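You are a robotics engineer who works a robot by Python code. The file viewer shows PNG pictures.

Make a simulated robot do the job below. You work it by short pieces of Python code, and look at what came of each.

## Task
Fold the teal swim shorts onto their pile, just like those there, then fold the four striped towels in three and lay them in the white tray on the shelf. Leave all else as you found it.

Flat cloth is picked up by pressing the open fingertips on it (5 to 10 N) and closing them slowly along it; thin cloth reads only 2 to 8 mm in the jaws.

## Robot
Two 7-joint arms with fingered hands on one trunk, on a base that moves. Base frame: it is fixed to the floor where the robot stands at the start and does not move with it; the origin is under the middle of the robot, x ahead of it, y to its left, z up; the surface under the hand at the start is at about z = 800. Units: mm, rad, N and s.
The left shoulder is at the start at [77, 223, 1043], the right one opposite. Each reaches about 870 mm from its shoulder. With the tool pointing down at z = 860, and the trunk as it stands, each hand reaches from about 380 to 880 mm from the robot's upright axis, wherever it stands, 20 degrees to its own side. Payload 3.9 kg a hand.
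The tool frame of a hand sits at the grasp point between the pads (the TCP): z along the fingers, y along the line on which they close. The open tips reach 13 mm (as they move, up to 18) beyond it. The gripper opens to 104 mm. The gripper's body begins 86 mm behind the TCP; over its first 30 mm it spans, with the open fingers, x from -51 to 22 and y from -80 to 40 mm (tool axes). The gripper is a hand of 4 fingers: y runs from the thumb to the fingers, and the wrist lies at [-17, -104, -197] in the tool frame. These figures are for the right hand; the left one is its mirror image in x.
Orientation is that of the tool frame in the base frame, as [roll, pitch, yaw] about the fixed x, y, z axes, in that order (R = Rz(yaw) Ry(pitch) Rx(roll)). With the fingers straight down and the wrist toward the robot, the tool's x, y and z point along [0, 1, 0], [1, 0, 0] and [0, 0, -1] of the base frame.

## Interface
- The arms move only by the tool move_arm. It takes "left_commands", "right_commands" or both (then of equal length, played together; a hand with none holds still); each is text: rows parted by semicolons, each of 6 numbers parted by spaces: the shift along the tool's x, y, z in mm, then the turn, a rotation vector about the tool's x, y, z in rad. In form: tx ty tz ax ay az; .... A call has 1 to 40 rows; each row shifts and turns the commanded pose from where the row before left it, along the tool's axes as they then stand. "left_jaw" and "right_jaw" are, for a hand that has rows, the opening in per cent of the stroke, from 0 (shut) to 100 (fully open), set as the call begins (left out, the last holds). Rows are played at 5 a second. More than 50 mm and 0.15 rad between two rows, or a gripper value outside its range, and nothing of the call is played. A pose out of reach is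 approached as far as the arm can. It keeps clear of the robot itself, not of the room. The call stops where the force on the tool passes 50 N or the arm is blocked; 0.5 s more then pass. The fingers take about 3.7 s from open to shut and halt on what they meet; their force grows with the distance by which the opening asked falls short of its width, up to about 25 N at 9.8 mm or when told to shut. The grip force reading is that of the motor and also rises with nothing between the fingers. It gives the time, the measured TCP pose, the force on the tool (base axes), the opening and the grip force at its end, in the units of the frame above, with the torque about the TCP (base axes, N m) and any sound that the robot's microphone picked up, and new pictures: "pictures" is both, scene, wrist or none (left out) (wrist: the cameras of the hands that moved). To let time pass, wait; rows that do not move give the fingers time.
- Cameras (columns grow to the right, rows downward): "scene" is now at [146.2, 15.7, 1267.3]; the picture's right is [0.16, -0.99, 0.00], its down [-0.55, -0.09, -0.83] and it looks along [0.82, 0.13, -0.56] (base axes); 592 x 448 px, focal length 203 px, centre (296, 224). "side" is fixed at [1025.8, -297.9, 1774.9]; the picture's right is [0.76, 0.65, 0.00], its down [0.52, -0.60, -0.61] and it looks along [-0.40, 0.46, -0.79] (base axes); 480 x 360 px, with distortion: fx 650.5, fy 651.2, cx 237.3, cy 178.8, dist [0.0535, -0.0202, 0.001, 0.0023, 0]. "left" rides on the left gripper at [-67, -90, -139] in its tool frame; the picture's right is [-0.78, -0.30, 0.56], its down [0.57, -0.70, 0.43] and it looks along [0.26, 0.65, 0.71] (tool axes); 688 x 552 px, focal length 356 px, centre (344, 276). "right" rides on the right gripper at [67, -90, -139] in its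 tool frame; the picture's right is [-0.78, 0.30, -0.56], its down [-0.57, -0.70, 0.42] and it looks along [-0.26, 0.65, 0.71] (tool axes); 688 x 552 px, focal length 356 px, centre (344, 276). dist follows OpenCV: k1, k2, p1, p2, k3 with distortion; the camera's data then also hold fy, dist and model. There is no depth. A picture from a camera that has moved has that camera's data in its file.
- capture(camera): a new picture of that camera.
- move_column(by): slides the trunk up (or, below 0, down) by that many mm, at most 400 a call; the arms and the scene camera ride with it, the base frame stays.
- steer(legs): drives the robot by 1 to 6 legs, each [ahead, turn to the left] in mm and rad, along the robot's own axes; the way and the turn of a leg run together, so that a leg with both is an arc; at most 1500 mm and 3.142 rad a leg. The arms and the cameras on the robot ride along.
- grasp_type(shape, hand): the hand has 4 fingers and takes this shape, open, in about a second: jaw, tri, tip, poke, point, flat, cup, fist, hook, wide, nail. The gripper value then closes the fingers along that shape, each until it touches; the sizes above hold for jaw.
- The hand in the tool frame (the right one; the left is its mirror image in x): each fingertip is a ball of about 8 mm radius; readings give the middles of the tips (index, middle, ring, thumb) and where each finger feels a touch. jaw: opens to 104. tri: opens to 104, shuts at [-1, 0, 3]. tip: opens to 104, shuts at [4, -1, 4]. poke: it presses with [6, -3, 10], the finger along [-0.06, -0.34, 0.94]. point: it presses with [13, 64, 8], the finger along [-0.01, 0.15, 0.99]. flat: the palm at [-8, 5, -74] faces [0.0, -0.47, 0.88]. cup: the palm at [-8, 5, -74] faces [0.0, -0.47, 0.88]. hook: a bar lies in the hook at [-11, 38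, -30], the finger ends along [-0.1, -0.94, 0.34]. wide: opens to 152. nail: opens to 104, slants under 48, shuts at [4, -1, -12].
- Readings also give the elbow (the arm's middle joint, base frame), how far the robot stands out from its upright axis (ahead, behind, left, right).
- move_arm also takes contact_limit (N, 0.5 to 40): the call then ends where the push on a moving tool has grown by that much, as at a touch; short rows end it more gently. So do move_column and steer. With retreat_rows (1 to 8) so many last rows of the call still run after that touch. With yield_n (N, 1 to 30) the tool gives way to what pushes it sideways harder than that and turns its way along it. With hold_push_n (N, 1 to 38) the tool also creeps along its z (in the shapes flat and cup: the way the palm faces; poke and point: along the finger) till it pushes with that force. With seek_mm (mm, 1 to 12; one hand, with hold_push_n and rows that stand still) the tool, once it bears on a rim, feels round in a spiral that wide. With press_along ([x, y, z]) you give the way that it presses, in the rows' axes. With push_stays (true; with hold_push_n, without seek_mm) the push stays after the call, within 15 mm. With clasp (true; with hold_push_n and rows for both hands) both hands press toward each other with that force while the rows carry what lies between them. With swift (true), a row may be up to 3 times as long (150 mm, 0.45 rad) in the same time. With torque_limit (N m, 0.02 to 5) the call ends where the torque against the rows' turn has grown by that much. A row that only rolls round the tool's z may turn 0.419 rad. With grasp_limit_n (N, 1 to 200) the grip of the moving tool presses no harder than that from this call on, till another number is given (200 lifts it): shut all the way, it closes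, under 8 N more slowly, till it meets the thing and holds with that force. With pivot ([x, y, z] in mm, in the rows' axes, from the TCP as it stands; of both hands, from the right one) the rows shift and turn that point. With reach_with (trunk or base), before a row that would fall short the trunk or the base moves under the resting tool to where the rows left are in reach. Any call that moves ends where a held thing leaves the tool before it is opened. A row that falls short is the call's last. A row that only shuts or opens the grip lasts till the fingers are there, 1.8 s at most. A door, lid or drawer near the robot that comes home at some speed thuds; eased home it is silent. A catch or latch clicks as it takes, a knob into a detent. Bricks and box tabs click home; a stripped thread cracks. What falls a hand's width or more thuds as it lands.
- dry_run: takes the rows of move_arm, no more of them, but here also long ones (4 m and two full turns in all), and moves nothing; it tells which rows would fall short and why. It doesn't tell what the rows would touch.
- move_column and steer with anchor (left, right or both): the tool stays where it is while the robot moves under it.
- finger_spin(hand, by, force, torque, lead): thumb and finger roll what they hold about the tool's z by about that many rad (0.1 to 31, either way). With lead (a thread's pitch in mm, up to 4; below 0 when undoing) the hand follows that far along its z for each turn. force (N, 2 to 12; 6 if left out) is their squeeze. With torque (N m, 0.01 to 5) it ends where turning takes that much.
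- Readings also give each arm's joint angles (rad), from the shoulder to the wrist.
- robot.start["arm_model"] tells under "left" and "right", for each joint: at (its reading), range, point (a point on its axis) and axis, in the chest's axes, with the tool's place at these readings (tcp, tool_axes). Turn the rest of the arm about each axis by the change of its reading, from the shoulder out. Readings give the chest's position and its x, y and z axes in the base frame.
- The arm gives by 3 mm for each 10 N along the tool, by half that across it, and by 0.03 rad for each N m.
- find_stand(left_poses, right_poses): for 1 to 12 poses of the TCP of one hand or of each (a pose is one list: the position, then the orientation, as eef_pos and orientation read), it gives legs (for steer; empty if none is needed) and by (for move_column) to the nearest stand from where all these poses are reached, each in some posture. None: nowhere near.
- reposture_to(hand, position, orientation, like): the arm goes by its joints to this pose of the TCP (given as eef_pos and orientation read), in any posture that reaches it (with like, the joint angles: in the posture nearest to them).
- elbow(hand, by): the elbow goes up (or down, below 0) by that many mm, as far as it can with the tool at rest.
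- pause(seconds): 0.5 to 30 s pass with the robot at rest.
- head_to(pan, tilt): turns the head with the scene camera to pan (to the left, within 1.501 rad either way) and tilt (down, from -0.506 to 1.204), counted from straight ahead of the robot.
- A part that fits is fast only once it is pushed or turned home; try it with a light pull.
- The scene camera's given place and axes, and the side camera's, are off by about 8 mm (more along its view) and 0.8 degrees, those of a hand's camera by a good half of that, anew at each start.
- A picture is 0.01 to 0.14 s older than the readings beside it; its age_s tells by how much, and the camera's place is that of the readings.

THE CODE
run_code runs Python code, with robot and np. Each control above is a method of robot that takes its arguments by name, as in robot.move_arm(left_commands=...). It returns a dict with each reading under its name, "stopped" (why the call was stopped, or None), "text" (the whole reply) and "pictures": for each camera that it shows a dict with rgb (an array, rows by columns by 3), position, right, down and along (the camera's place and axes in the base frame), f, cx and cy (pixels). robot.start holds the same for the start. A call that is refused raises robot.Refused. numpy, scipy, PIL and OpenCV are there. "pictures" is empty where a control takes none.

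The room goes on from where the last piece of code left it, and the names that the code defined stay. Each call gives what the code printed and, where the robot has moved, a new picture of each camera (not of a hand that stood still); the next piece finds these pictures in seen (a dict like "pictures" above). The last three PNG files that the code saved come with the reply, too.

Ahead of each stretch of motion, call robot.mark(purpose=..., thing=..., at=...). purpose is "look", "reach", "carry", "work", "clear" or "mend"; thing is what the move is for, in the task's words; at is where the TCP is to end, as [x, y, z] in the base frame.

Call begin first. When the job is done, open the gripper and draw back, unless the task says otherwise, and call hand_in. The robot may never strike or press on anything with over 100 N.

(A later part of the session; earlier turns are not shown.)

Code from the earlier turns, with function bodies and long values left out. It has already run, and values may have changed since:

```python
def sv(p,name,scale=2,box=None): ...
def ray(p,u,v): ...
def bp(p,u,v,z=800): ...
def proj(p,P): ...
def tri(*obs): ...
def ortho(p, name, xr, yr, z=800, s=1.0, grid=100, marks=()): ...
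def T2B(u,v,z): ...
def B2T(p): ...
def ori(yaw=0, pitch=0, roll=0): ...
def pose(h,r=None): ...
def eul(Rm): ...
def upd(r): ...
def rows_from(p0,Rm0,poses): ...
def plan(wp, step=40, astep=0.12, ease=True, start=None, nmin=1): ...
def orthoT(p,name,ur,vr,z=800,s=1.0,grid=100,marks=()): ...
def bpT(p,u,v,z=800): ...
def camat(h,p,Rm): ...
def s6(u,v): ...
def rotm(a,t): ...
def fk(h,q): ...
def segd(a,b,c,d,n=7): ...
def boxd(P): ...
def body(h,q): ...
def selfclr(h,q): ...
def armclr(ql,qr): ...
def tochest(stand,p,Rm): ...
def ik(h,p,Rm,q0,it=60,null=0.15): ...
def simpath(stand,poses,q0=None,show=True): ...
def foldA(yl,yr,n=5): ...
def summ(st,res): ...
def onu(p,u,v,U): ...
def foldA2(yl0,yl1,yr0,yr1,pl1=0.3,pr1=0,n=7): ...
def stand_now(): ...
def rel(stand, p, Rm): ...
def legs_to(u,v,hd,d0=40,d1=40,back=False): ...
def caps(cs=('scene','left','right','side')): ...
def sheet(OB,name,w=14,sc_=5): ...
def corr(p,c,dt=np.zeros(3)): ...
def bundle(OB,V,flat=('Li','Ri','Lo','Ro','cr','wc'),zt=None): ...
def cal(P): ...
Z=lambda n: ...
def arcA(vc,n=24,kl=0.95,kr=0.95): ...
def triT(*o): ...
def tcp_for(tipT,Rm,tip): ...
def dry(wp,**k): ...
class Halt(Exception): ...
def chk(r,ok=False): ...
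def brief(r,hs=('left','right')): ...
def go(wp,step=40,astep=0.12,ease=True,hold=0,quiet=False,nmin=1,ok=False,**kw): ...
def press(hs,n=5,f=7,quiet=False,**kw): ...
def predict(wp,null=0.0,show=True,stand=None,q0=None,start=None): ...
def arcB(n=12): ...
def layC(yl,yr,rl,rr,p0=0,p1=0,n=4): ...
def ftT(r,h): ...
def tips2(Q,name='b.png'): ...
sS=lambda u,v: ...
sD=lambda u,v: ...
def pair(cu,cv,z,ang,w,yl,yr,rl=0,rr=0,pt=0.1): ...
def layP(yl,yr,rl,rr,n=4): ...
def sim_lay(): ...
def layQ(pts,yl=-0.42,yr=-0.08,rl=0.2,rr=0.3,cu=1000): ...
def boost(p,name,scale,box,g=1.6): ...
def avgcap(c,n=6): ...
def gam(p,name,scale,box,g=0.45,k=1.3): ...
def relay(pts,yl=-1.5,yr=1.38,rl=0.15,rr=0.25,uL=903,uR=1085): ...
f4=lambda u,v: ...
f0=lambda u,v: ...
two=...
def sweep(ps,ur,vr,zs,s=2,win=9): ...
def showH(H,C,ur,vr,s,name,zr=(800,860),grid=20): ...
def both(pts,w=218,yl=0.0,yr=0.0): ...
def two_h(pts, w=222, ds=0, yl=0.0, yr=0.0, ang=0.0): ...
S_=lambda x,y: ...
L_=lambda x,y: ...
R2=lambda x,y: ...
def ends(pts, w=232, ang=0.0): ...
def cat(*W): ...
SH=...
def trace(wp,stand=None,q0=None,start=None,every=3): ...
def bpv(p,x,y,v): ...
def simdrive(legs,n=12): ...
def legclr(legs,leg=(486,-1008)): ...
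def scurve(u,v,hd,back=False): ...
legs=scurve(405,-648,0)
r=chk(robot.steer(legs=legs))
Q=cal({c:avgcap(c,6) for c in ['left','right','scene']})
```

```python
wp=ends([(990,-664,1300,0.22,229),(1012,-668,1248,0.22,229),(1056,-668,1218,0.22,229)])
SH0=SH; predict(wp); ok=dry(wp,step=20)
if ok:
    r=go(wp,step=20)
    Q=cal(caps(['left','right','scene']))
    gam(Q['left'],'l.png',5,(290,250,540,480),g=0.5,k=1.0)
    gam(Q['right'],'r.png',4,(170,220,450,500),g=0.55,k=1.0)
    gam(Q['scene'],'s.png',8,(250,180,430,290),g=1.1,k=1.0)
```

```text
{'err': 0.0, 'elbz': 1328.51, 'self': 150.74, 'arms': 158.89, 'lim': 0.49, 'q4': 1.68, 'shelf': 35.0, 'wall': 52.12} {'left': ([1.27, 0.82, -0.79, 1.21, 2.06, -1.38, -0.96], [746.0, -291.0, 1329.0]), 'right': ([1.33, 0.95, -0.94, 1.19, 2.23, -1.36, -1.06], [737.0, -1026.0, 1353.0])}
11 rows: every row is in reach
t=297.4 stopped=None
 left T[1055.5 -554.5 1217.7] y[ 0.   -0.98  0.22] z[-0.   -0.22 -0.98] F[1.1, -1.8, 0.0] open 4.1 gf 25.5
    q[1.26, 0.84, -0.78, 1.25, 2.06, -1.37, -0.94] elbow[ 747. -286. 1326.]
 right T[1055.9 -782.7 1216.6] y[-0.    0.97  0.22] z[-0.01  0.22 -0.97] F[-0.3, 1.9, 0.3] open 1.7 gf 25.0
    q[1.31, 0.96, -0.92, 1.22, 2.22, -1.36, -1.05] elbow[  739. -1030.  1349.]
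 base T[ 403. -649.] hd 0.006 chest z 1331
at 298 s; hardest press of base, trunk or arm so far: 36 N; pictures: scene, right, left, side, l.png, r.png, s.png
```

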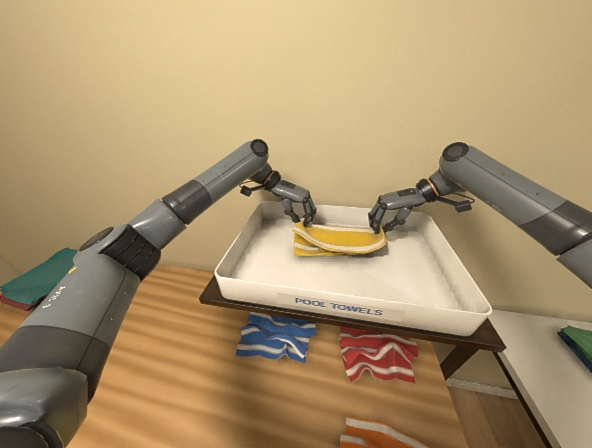

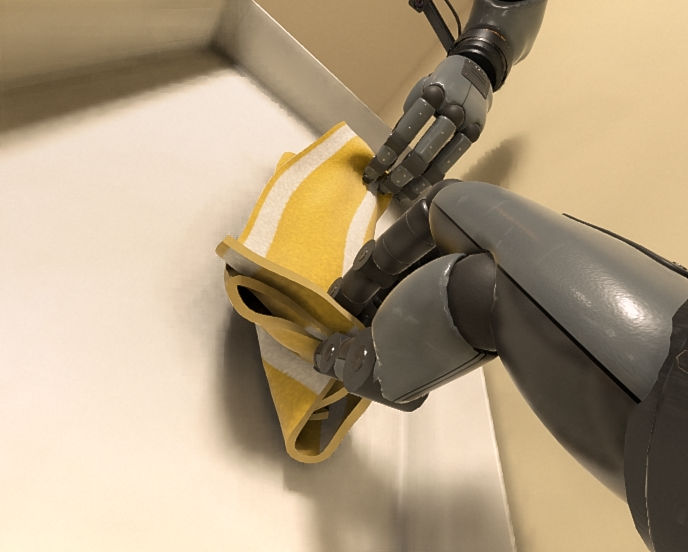

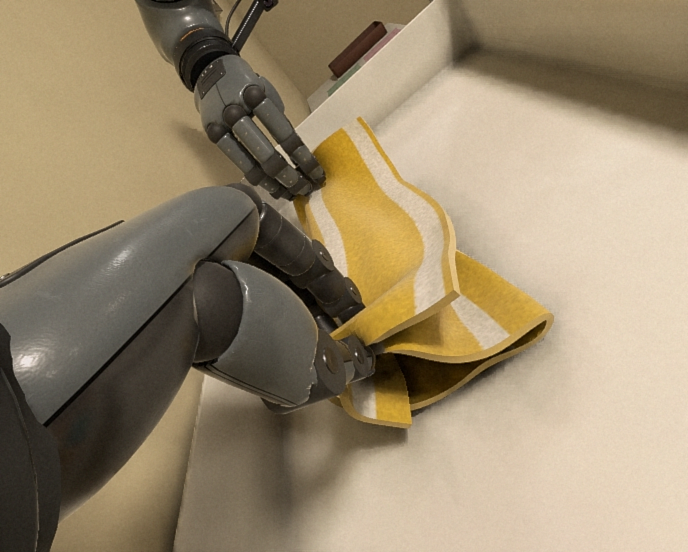

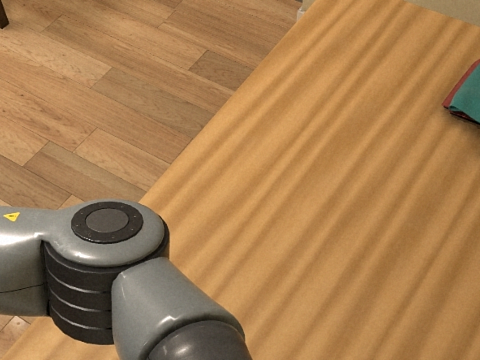

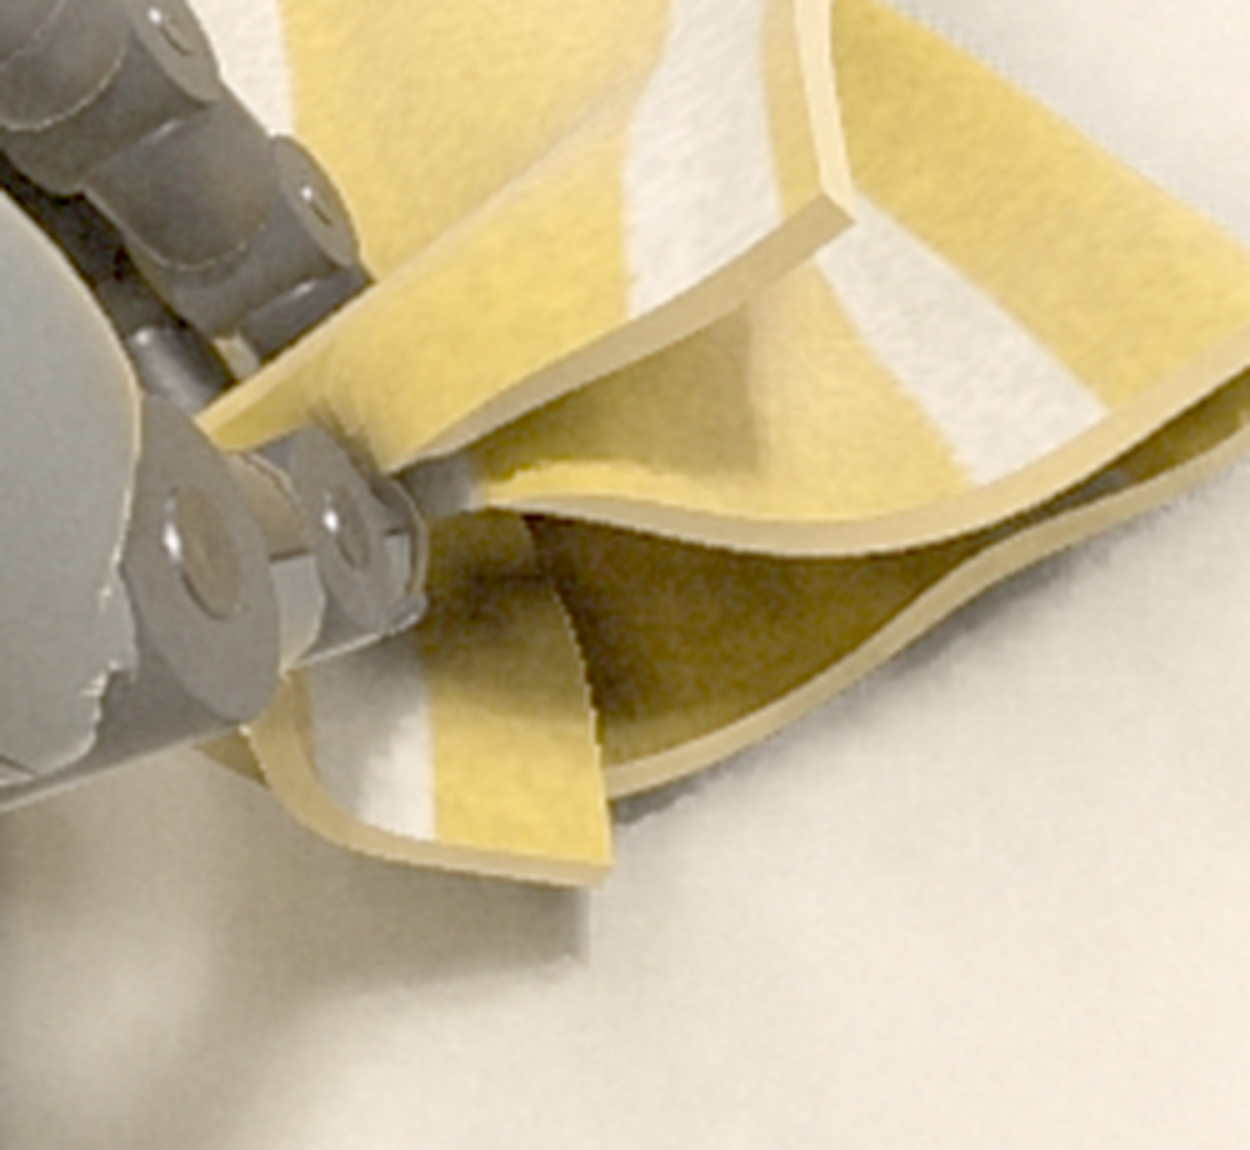

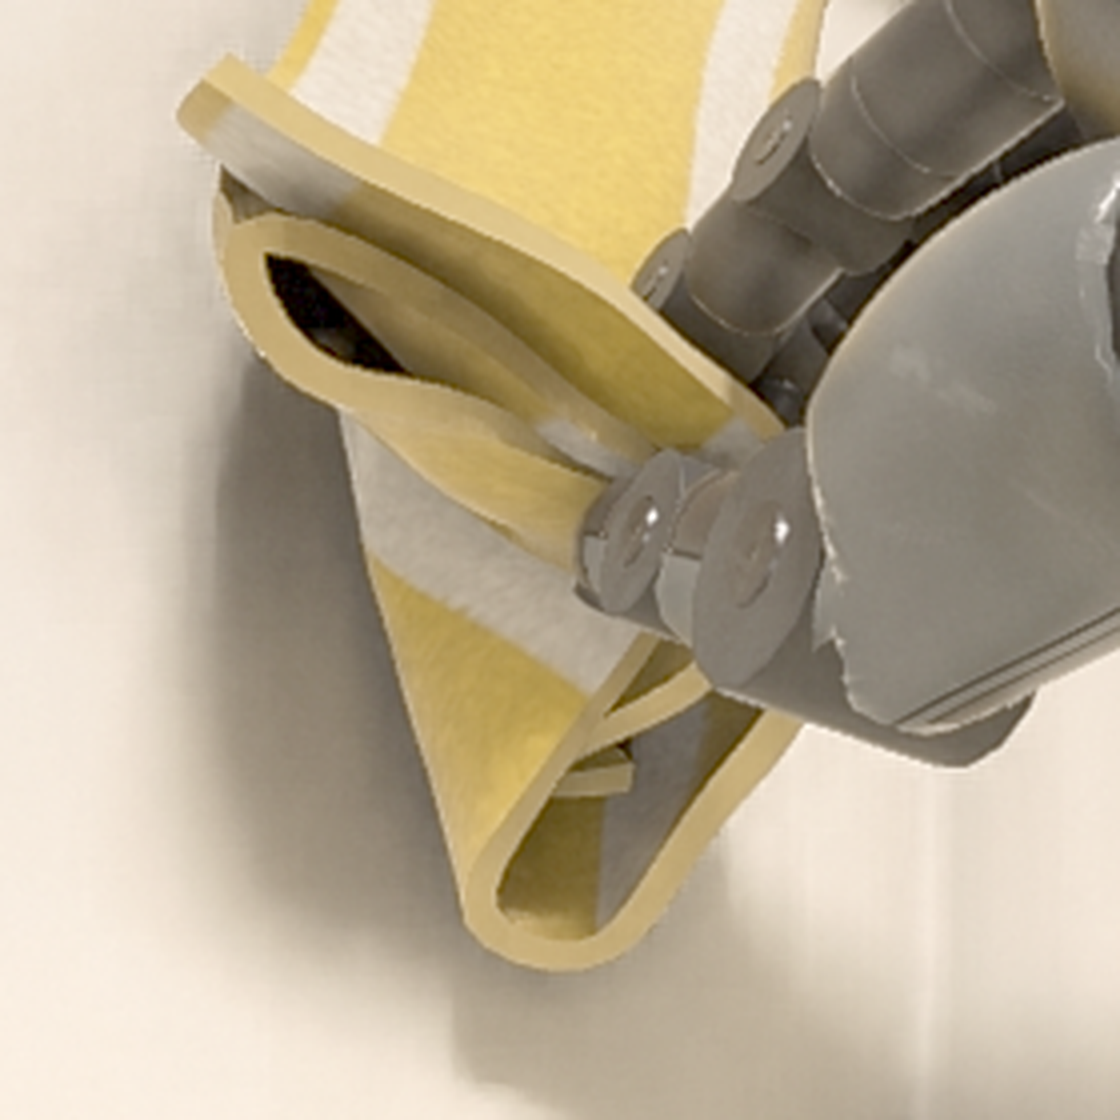

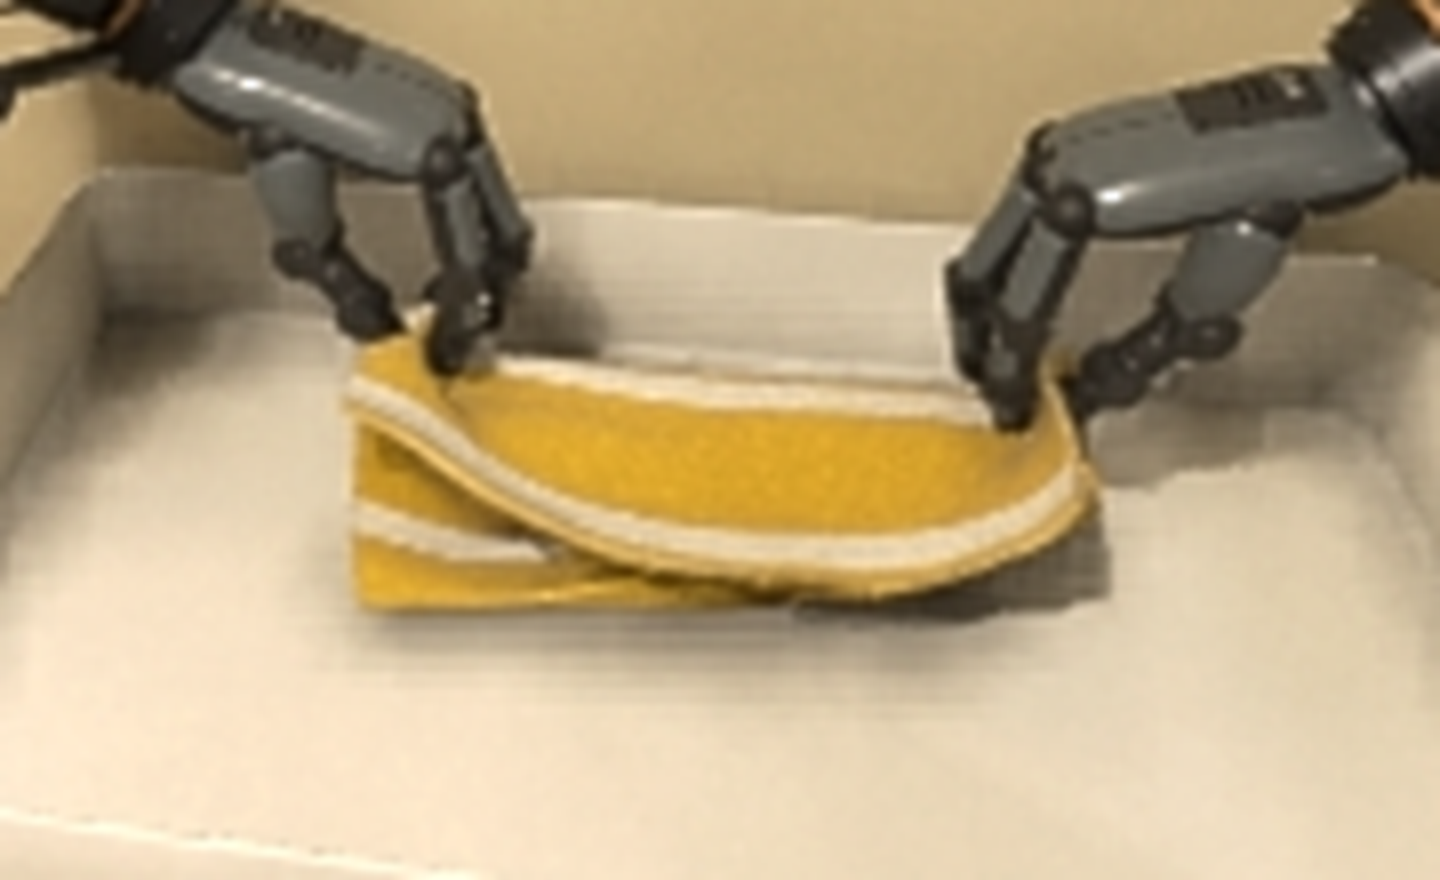

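```python
print('L near fold',bpT(Q['left'],551,320,1152).round(),' bottom edge',bpT(Q['left'],470,378,1147).round(),bpT(Q['left'],413,409,1147).round())
print('L inner corner',[bpv(Q['left'],410,427,v).round() for v in (-530,-540,-550)])
print('R far fold',bpT(Q['right'],303,461,1147).round(),bpT(Q['right'],258,330,1147).round(),'near fold L from R',bpT(Q['right'],287,153,1155).round())
two(Q,(930,1180),(-860,-480),1148,'a.png',s=1.9,grid=20)
```

```text
L near fold [ 968. -553. 1152.]  bottom edge [1021. -550. 1147.] [1059. -550. 1147.]
L inner corner [array([1056., -530., 1167.]), array([1064., -540., 1149.]), array([1071., -550., 1131.])]
R far fold [1089. -808. 1147.] [1032. -745. 1147.] near fold L from R [ 971. -521. 1155.]
at 298 s; hardest press of base, trunk or arm so far: 36 N; pictures: a.png
```

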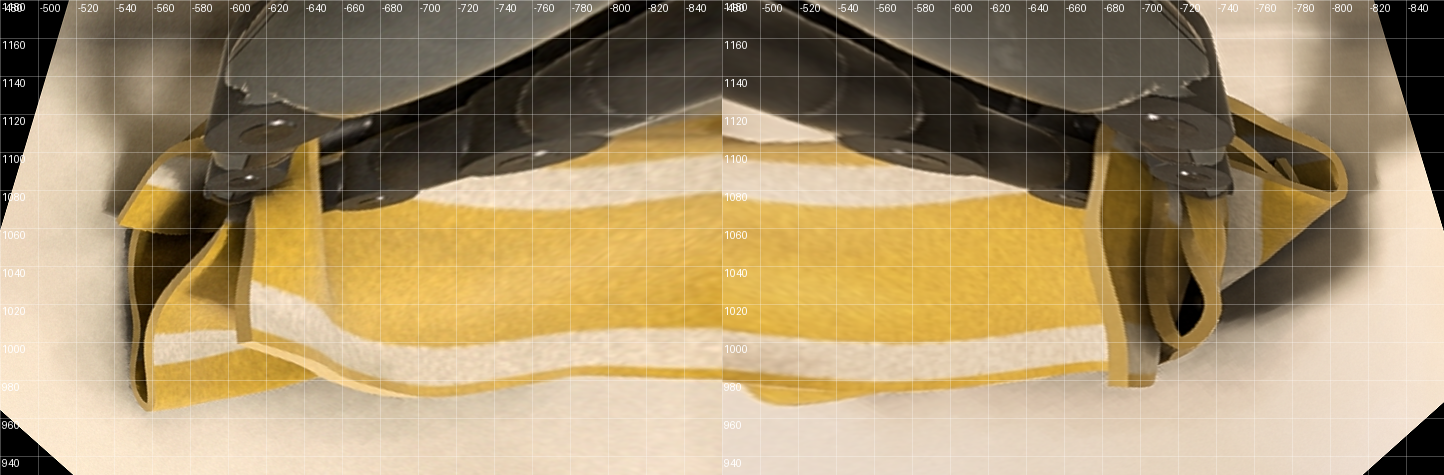

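```python
wp=ends([(1030,-668,1207,0.22,229),(1008,-668,1192,0.22,229)])
r=go(wp,step=12)
Q=cal(caps(['left','right','scene']))
gam(Q['left'],'l.png',4,(230,250,540,500),g=0.5,k=1.0)
gam(Q['right'],'r.png',4,(170,220,480,500),g=0.55,k=1.0)
gam(Q['scene'],'s.png',8,(250,180,430,290),g=1.1,k=1.0)
```

```text
t=299.7 stopped=None
 left T[1007.3 -552.4 1192.8] y[-0.   -0.98  0.21] z[ 0.   -0.21 -0.98] F[1.0, -2.7, 0.4] open 4.1 gf 25.0
    q[1.13, 0.98, -0.79, 1.55, 2.07, -1.25, -0.87] elbow[ 716. -244. 1313.]
 right T[1007.9 -782.6 1193. ] y[0.   0.98 0.21] z[ 0.01  0.21 -0.98] F[-0.1, 3.3, 0.2] open 1.7 gf 25.0
    q[1.21, 1.14, -0.94, 1.54, 2.26, -1.21, -0.99] elbow[  703. -1074.  1347.]
 base T[ 403. -649.] hd 0.006 chest z 1331
at 300 s; hardest press of base, trunk or arm so far: 36 N; pictures: scene, right, left, side, l.png, r.png, s.png
```

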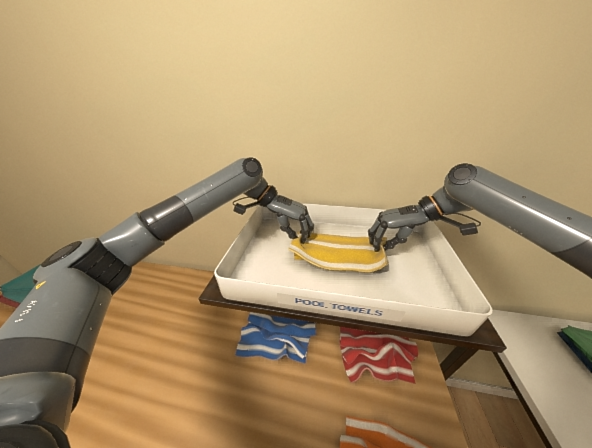

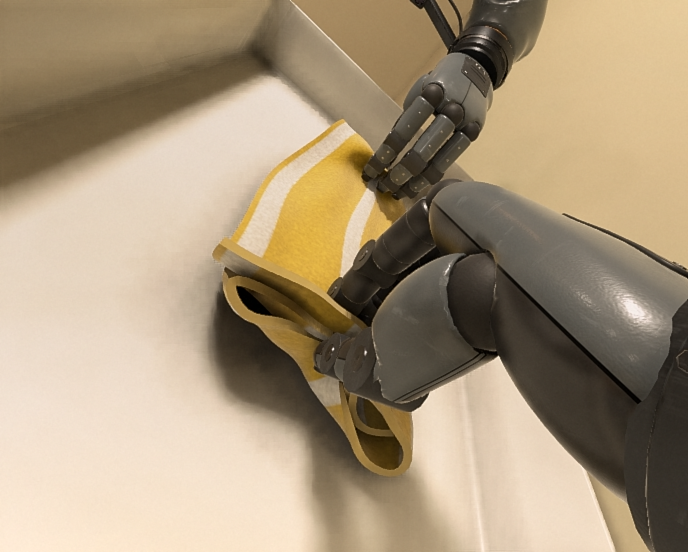

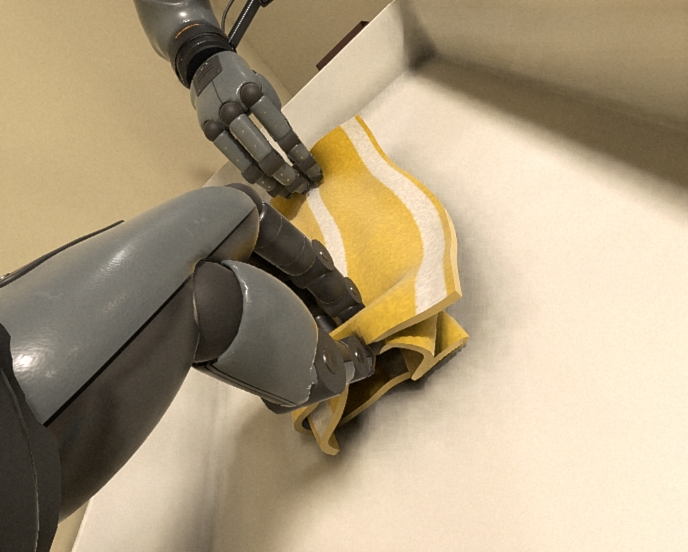

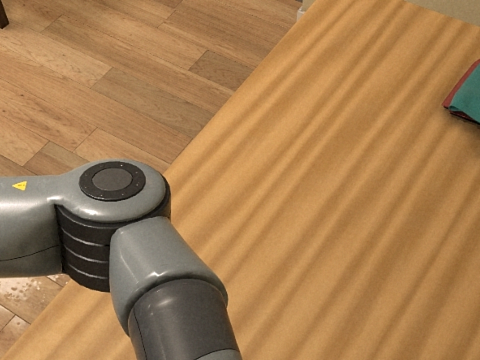

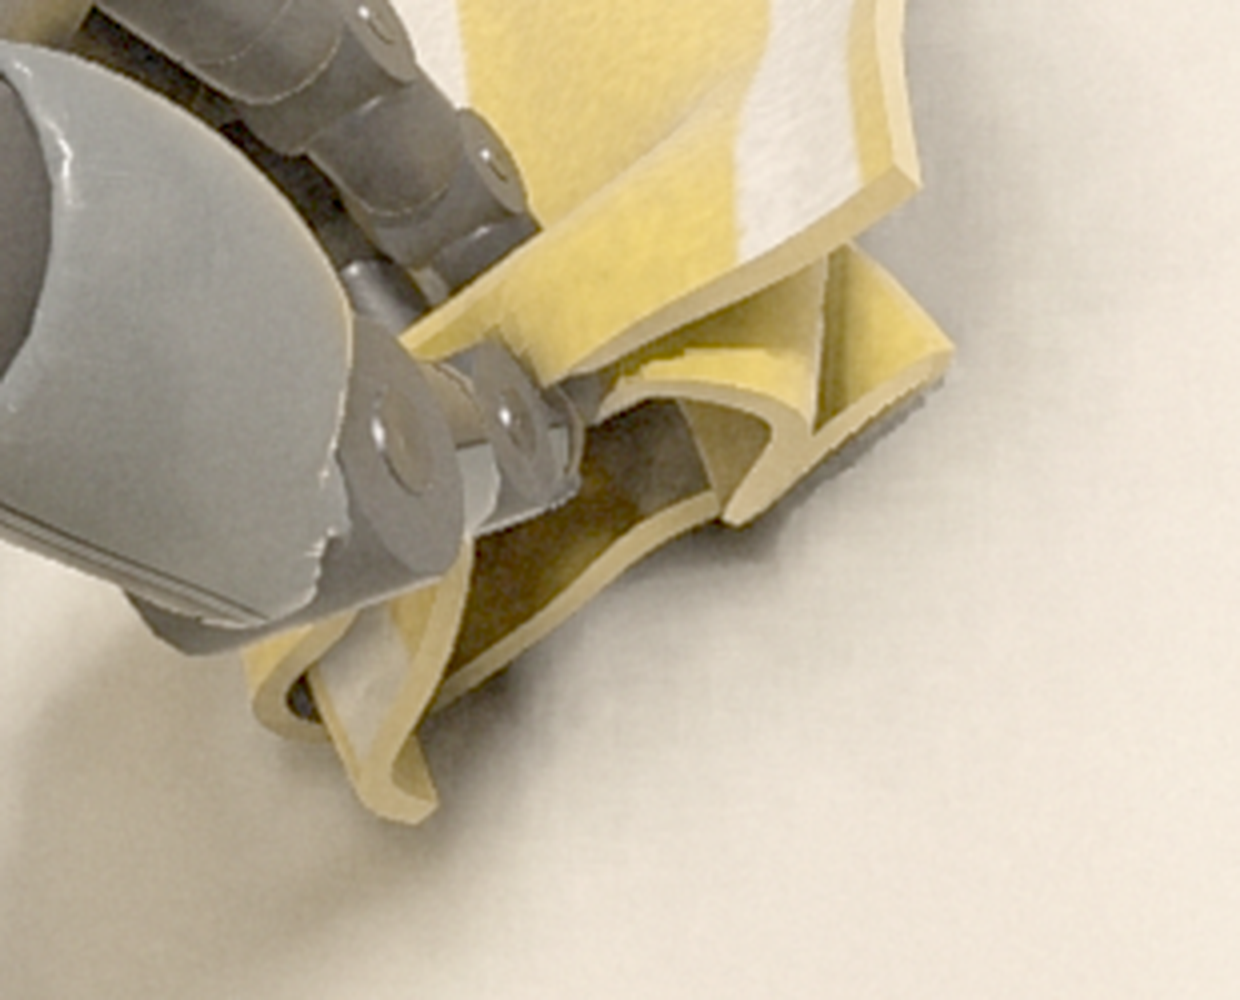

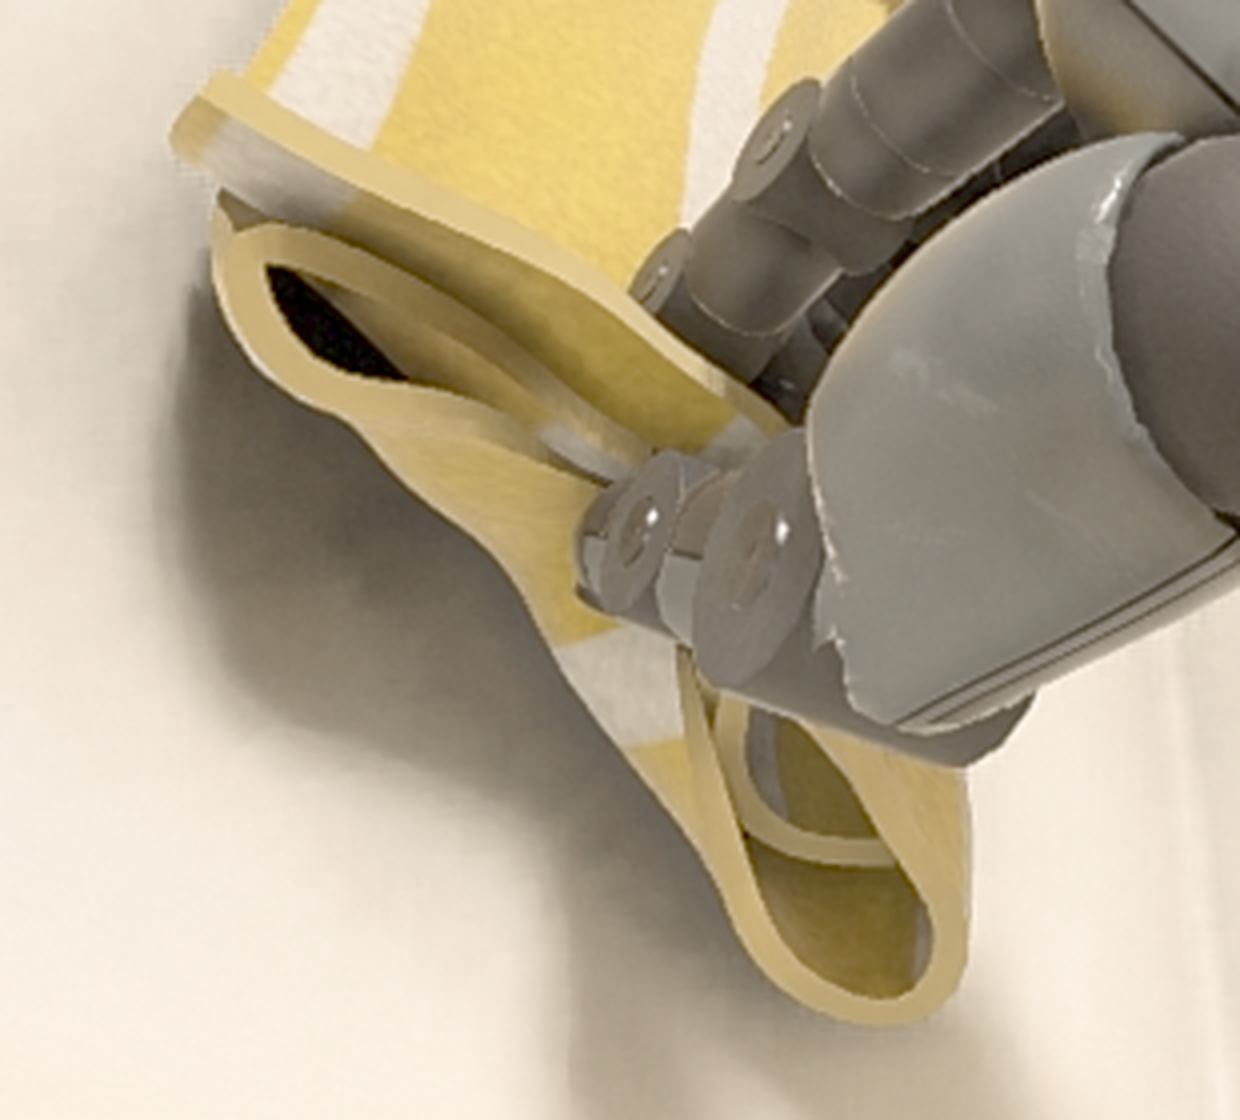

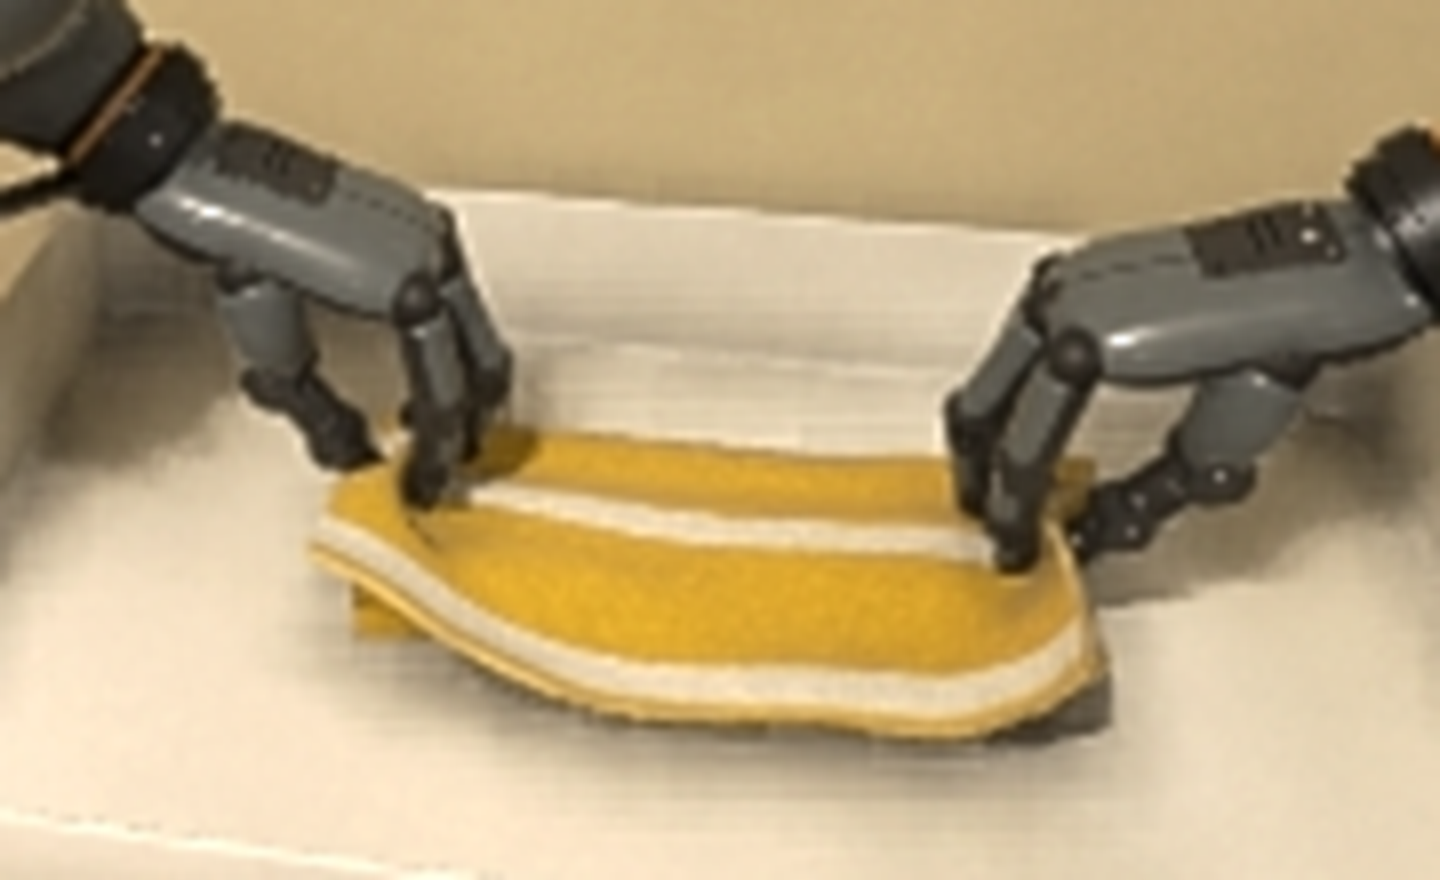

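```python
wp=ends([(1014,-668,1178,0.22,229),(1035,-668,1171,0.22,229),(1064,-668,1169,0.22,230)])
r=go(wp,step=12)
Q=cal(caps(['left','right','scene']))
gam(Q['left'],'l.png',4,(210,230,540,500),g=0.5,k=1.0)
gam(Q['right'],'r.png',4,(150,220,480,500),g=0.55,k=1.0)
gam(Q['scene'],'s.png',8,(250,180,430,290),g=1.1,k=1.0)
```

```text
t=301.7 stopped=None
 left T[1063.3 -553.8 1169.9] y[ 0.   -0.97  0.22] z[-0.   -0.22 -0.97] F[-0.1, -2.6, 2.7] open 4.1 gf 25.1
    q[1.21, 0.78, -0.8, 1.19, 2.03, -1.34, -1.02] elbow[ 749. -294. 1306.]
 right T[1062.8 -782.9 1171.2] y[-0.    0.98  0.22] z[-0.    0.22 -0.98] F[-1.4, 2.7, 3.0] open 1.7 gf 25.3
    q[1.26, 0.91, -0.94, 1.17, 2.19, -1.33, -1.12] elbow[  743. -1023.  1330.]
 base T[ 403. -649.] hd 0.006 chest z 1331
at 302 s; hardest press of base, trunk or arm so far: 36 N; pictures: scene, right, left, side, l.png, r.png, s.png
```

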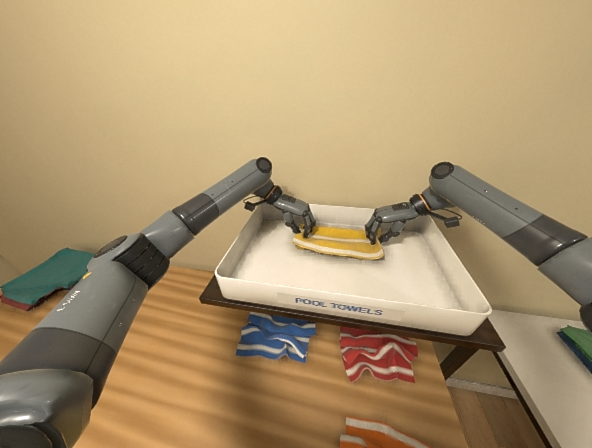

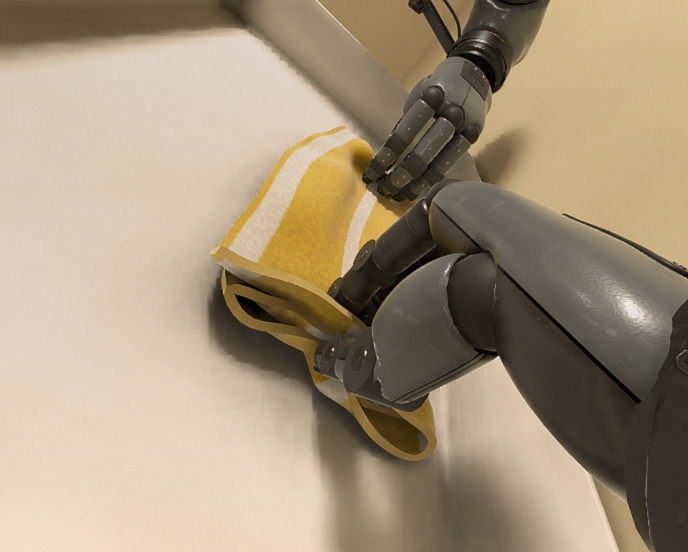

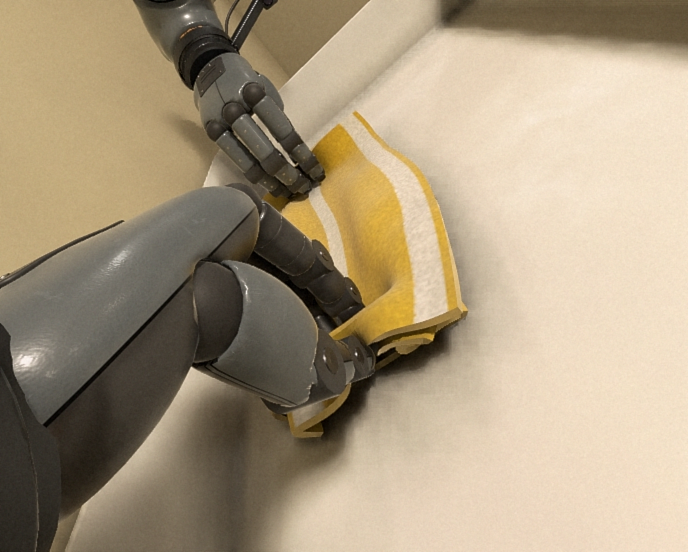

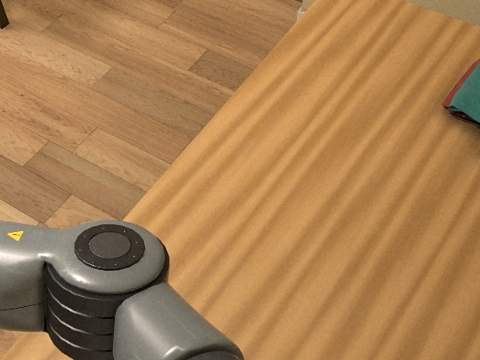

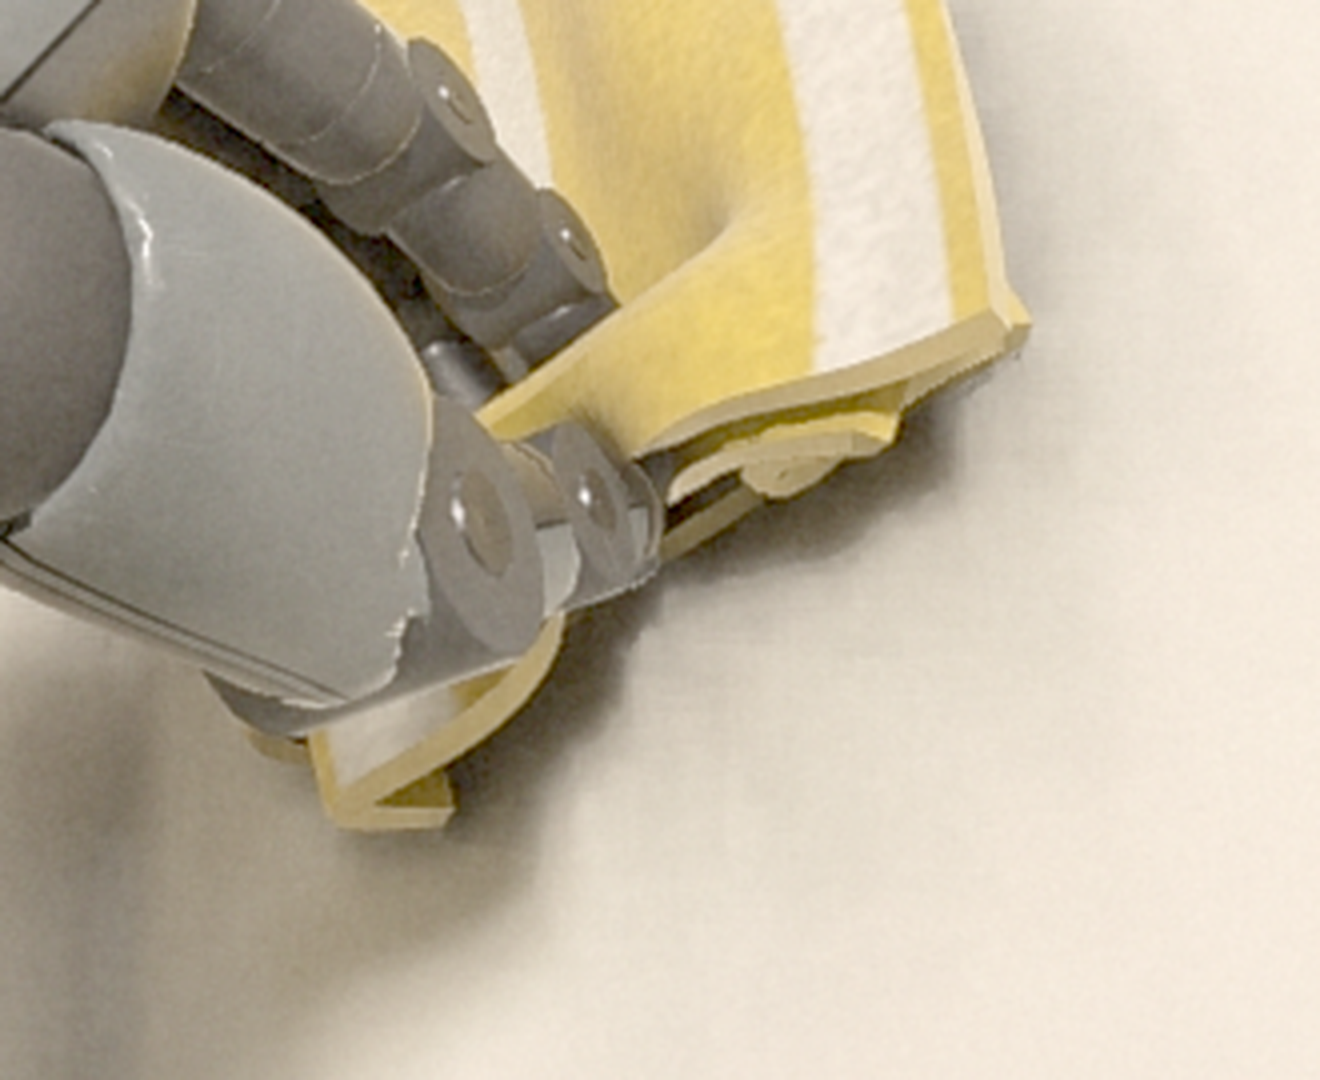

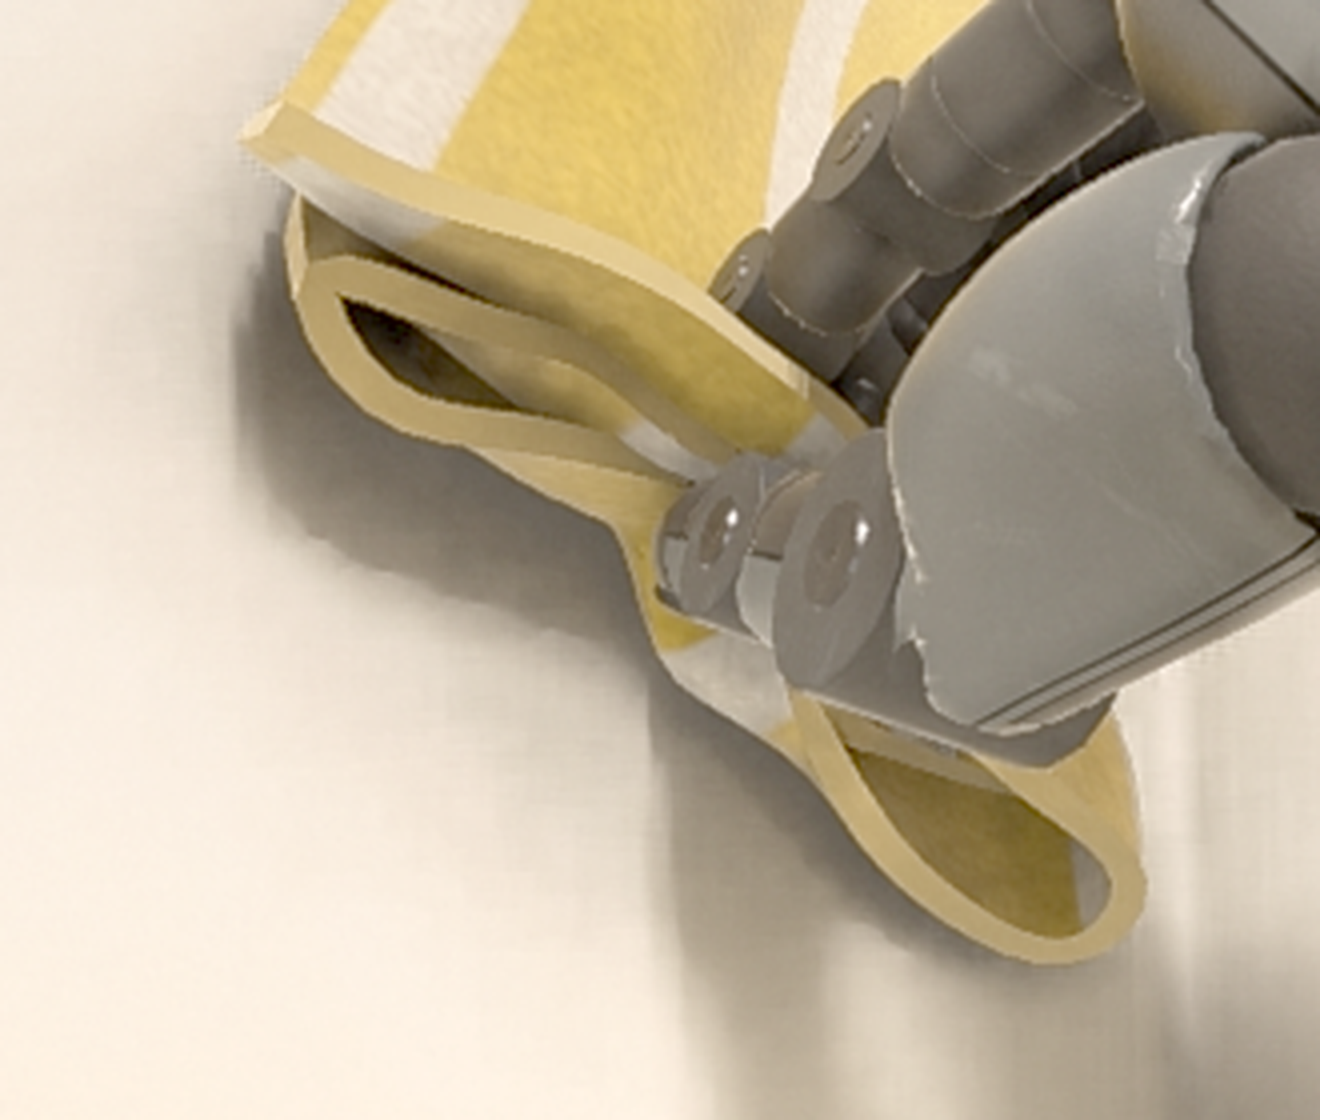

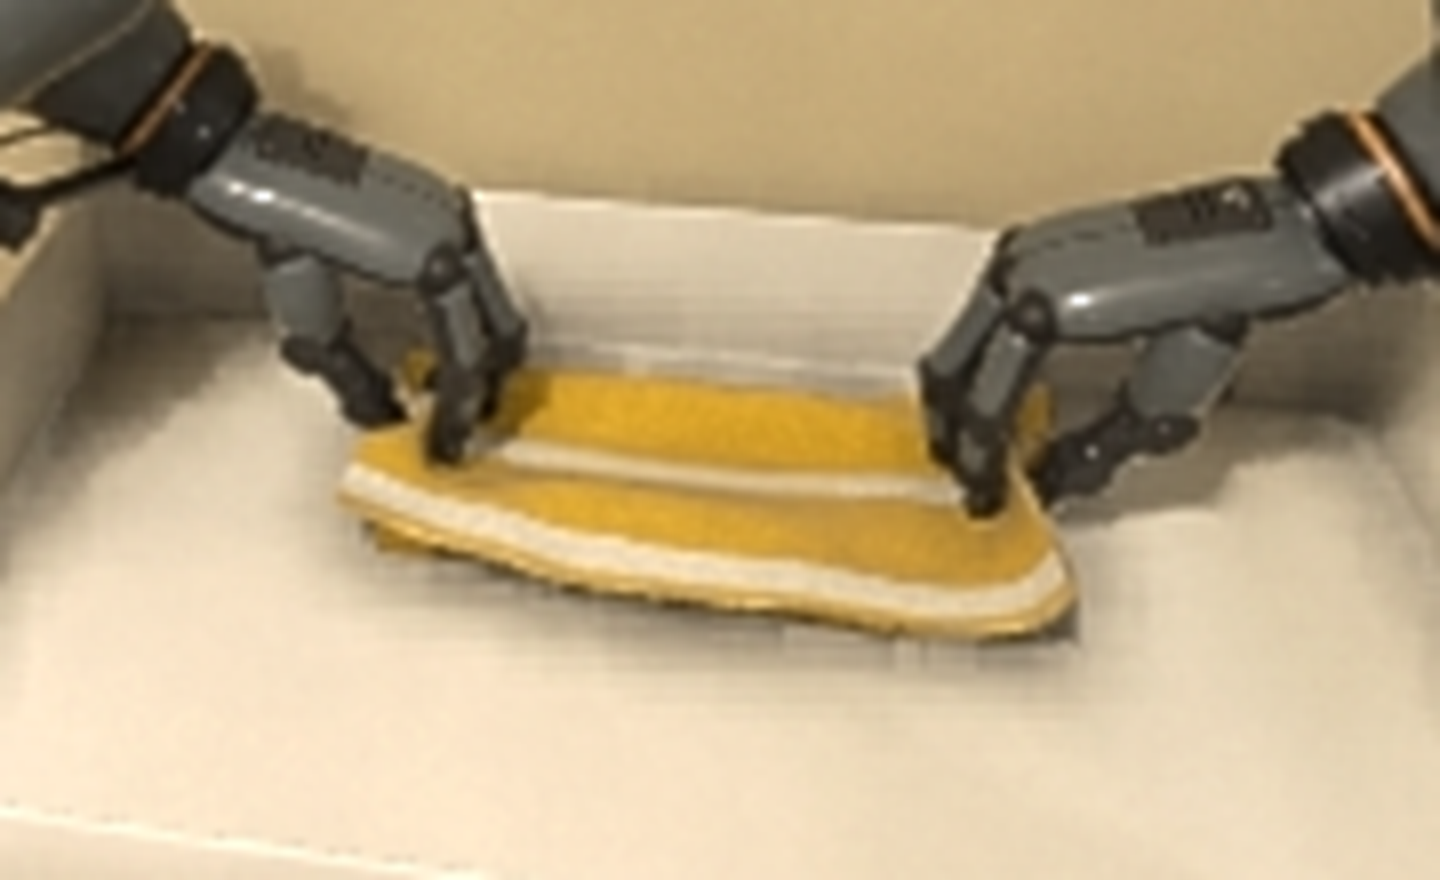

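```python
robot.mark(purpose='clear',thing='folded yellow towel',at=T2B(1040,-668,1290).tolist())
r=go(ends([(1064,-668,1176,0.22,246),(1064,-668,1180,0.22,258)]),nmin=5,left_jaw=30,right_jaw=30,quiet=True)
r=go(ends([(1060,-668,1215,0.22,275),(1020,-668,1275,0.15,290)]),step=25)
Q=cal({c:avgcap(c,4) for c in ['left','right','scene']})
two(Q,(930,1180),(-860,-480),1160,'a.png',s=1.9,grid=20)
gam(Q['scene'],'s.png',8,(250,180,430,290),g=1.1,k=1.0)
```

```text
t=305.0 stopped=None
 left T[1019.9 -522.6 1274.6] y[-0.   -0.99  0.14] z[ 0.   -0.14 -0.99] F[0.7, 0.3, 0.3] open 32.8 gf 0.1
    q[1.3, 0.99, -0.75, 1.41, 2.09, -1.45, -0.83] elbow[ 727. -255. 1353.]
 right T[1020.2 -812.5 1274.3] y[0.   0.99 0.15] z[-0.    0.15 -0.99] F[0.2, 0.6, 0.0] open 32.8 gf 0.2
    q[1.36, 1.12, -0.89, 1.39, 2.25, -1.43, -0.93] elbow[  713. -1060.  1378.]
 base T[ 403. -649.] hd 0.006 chest z 1330
at 305 s; hardest press of base, trunk or arm so far: 36 N; pictures: scene, right, left, side, a.png, s.png
```

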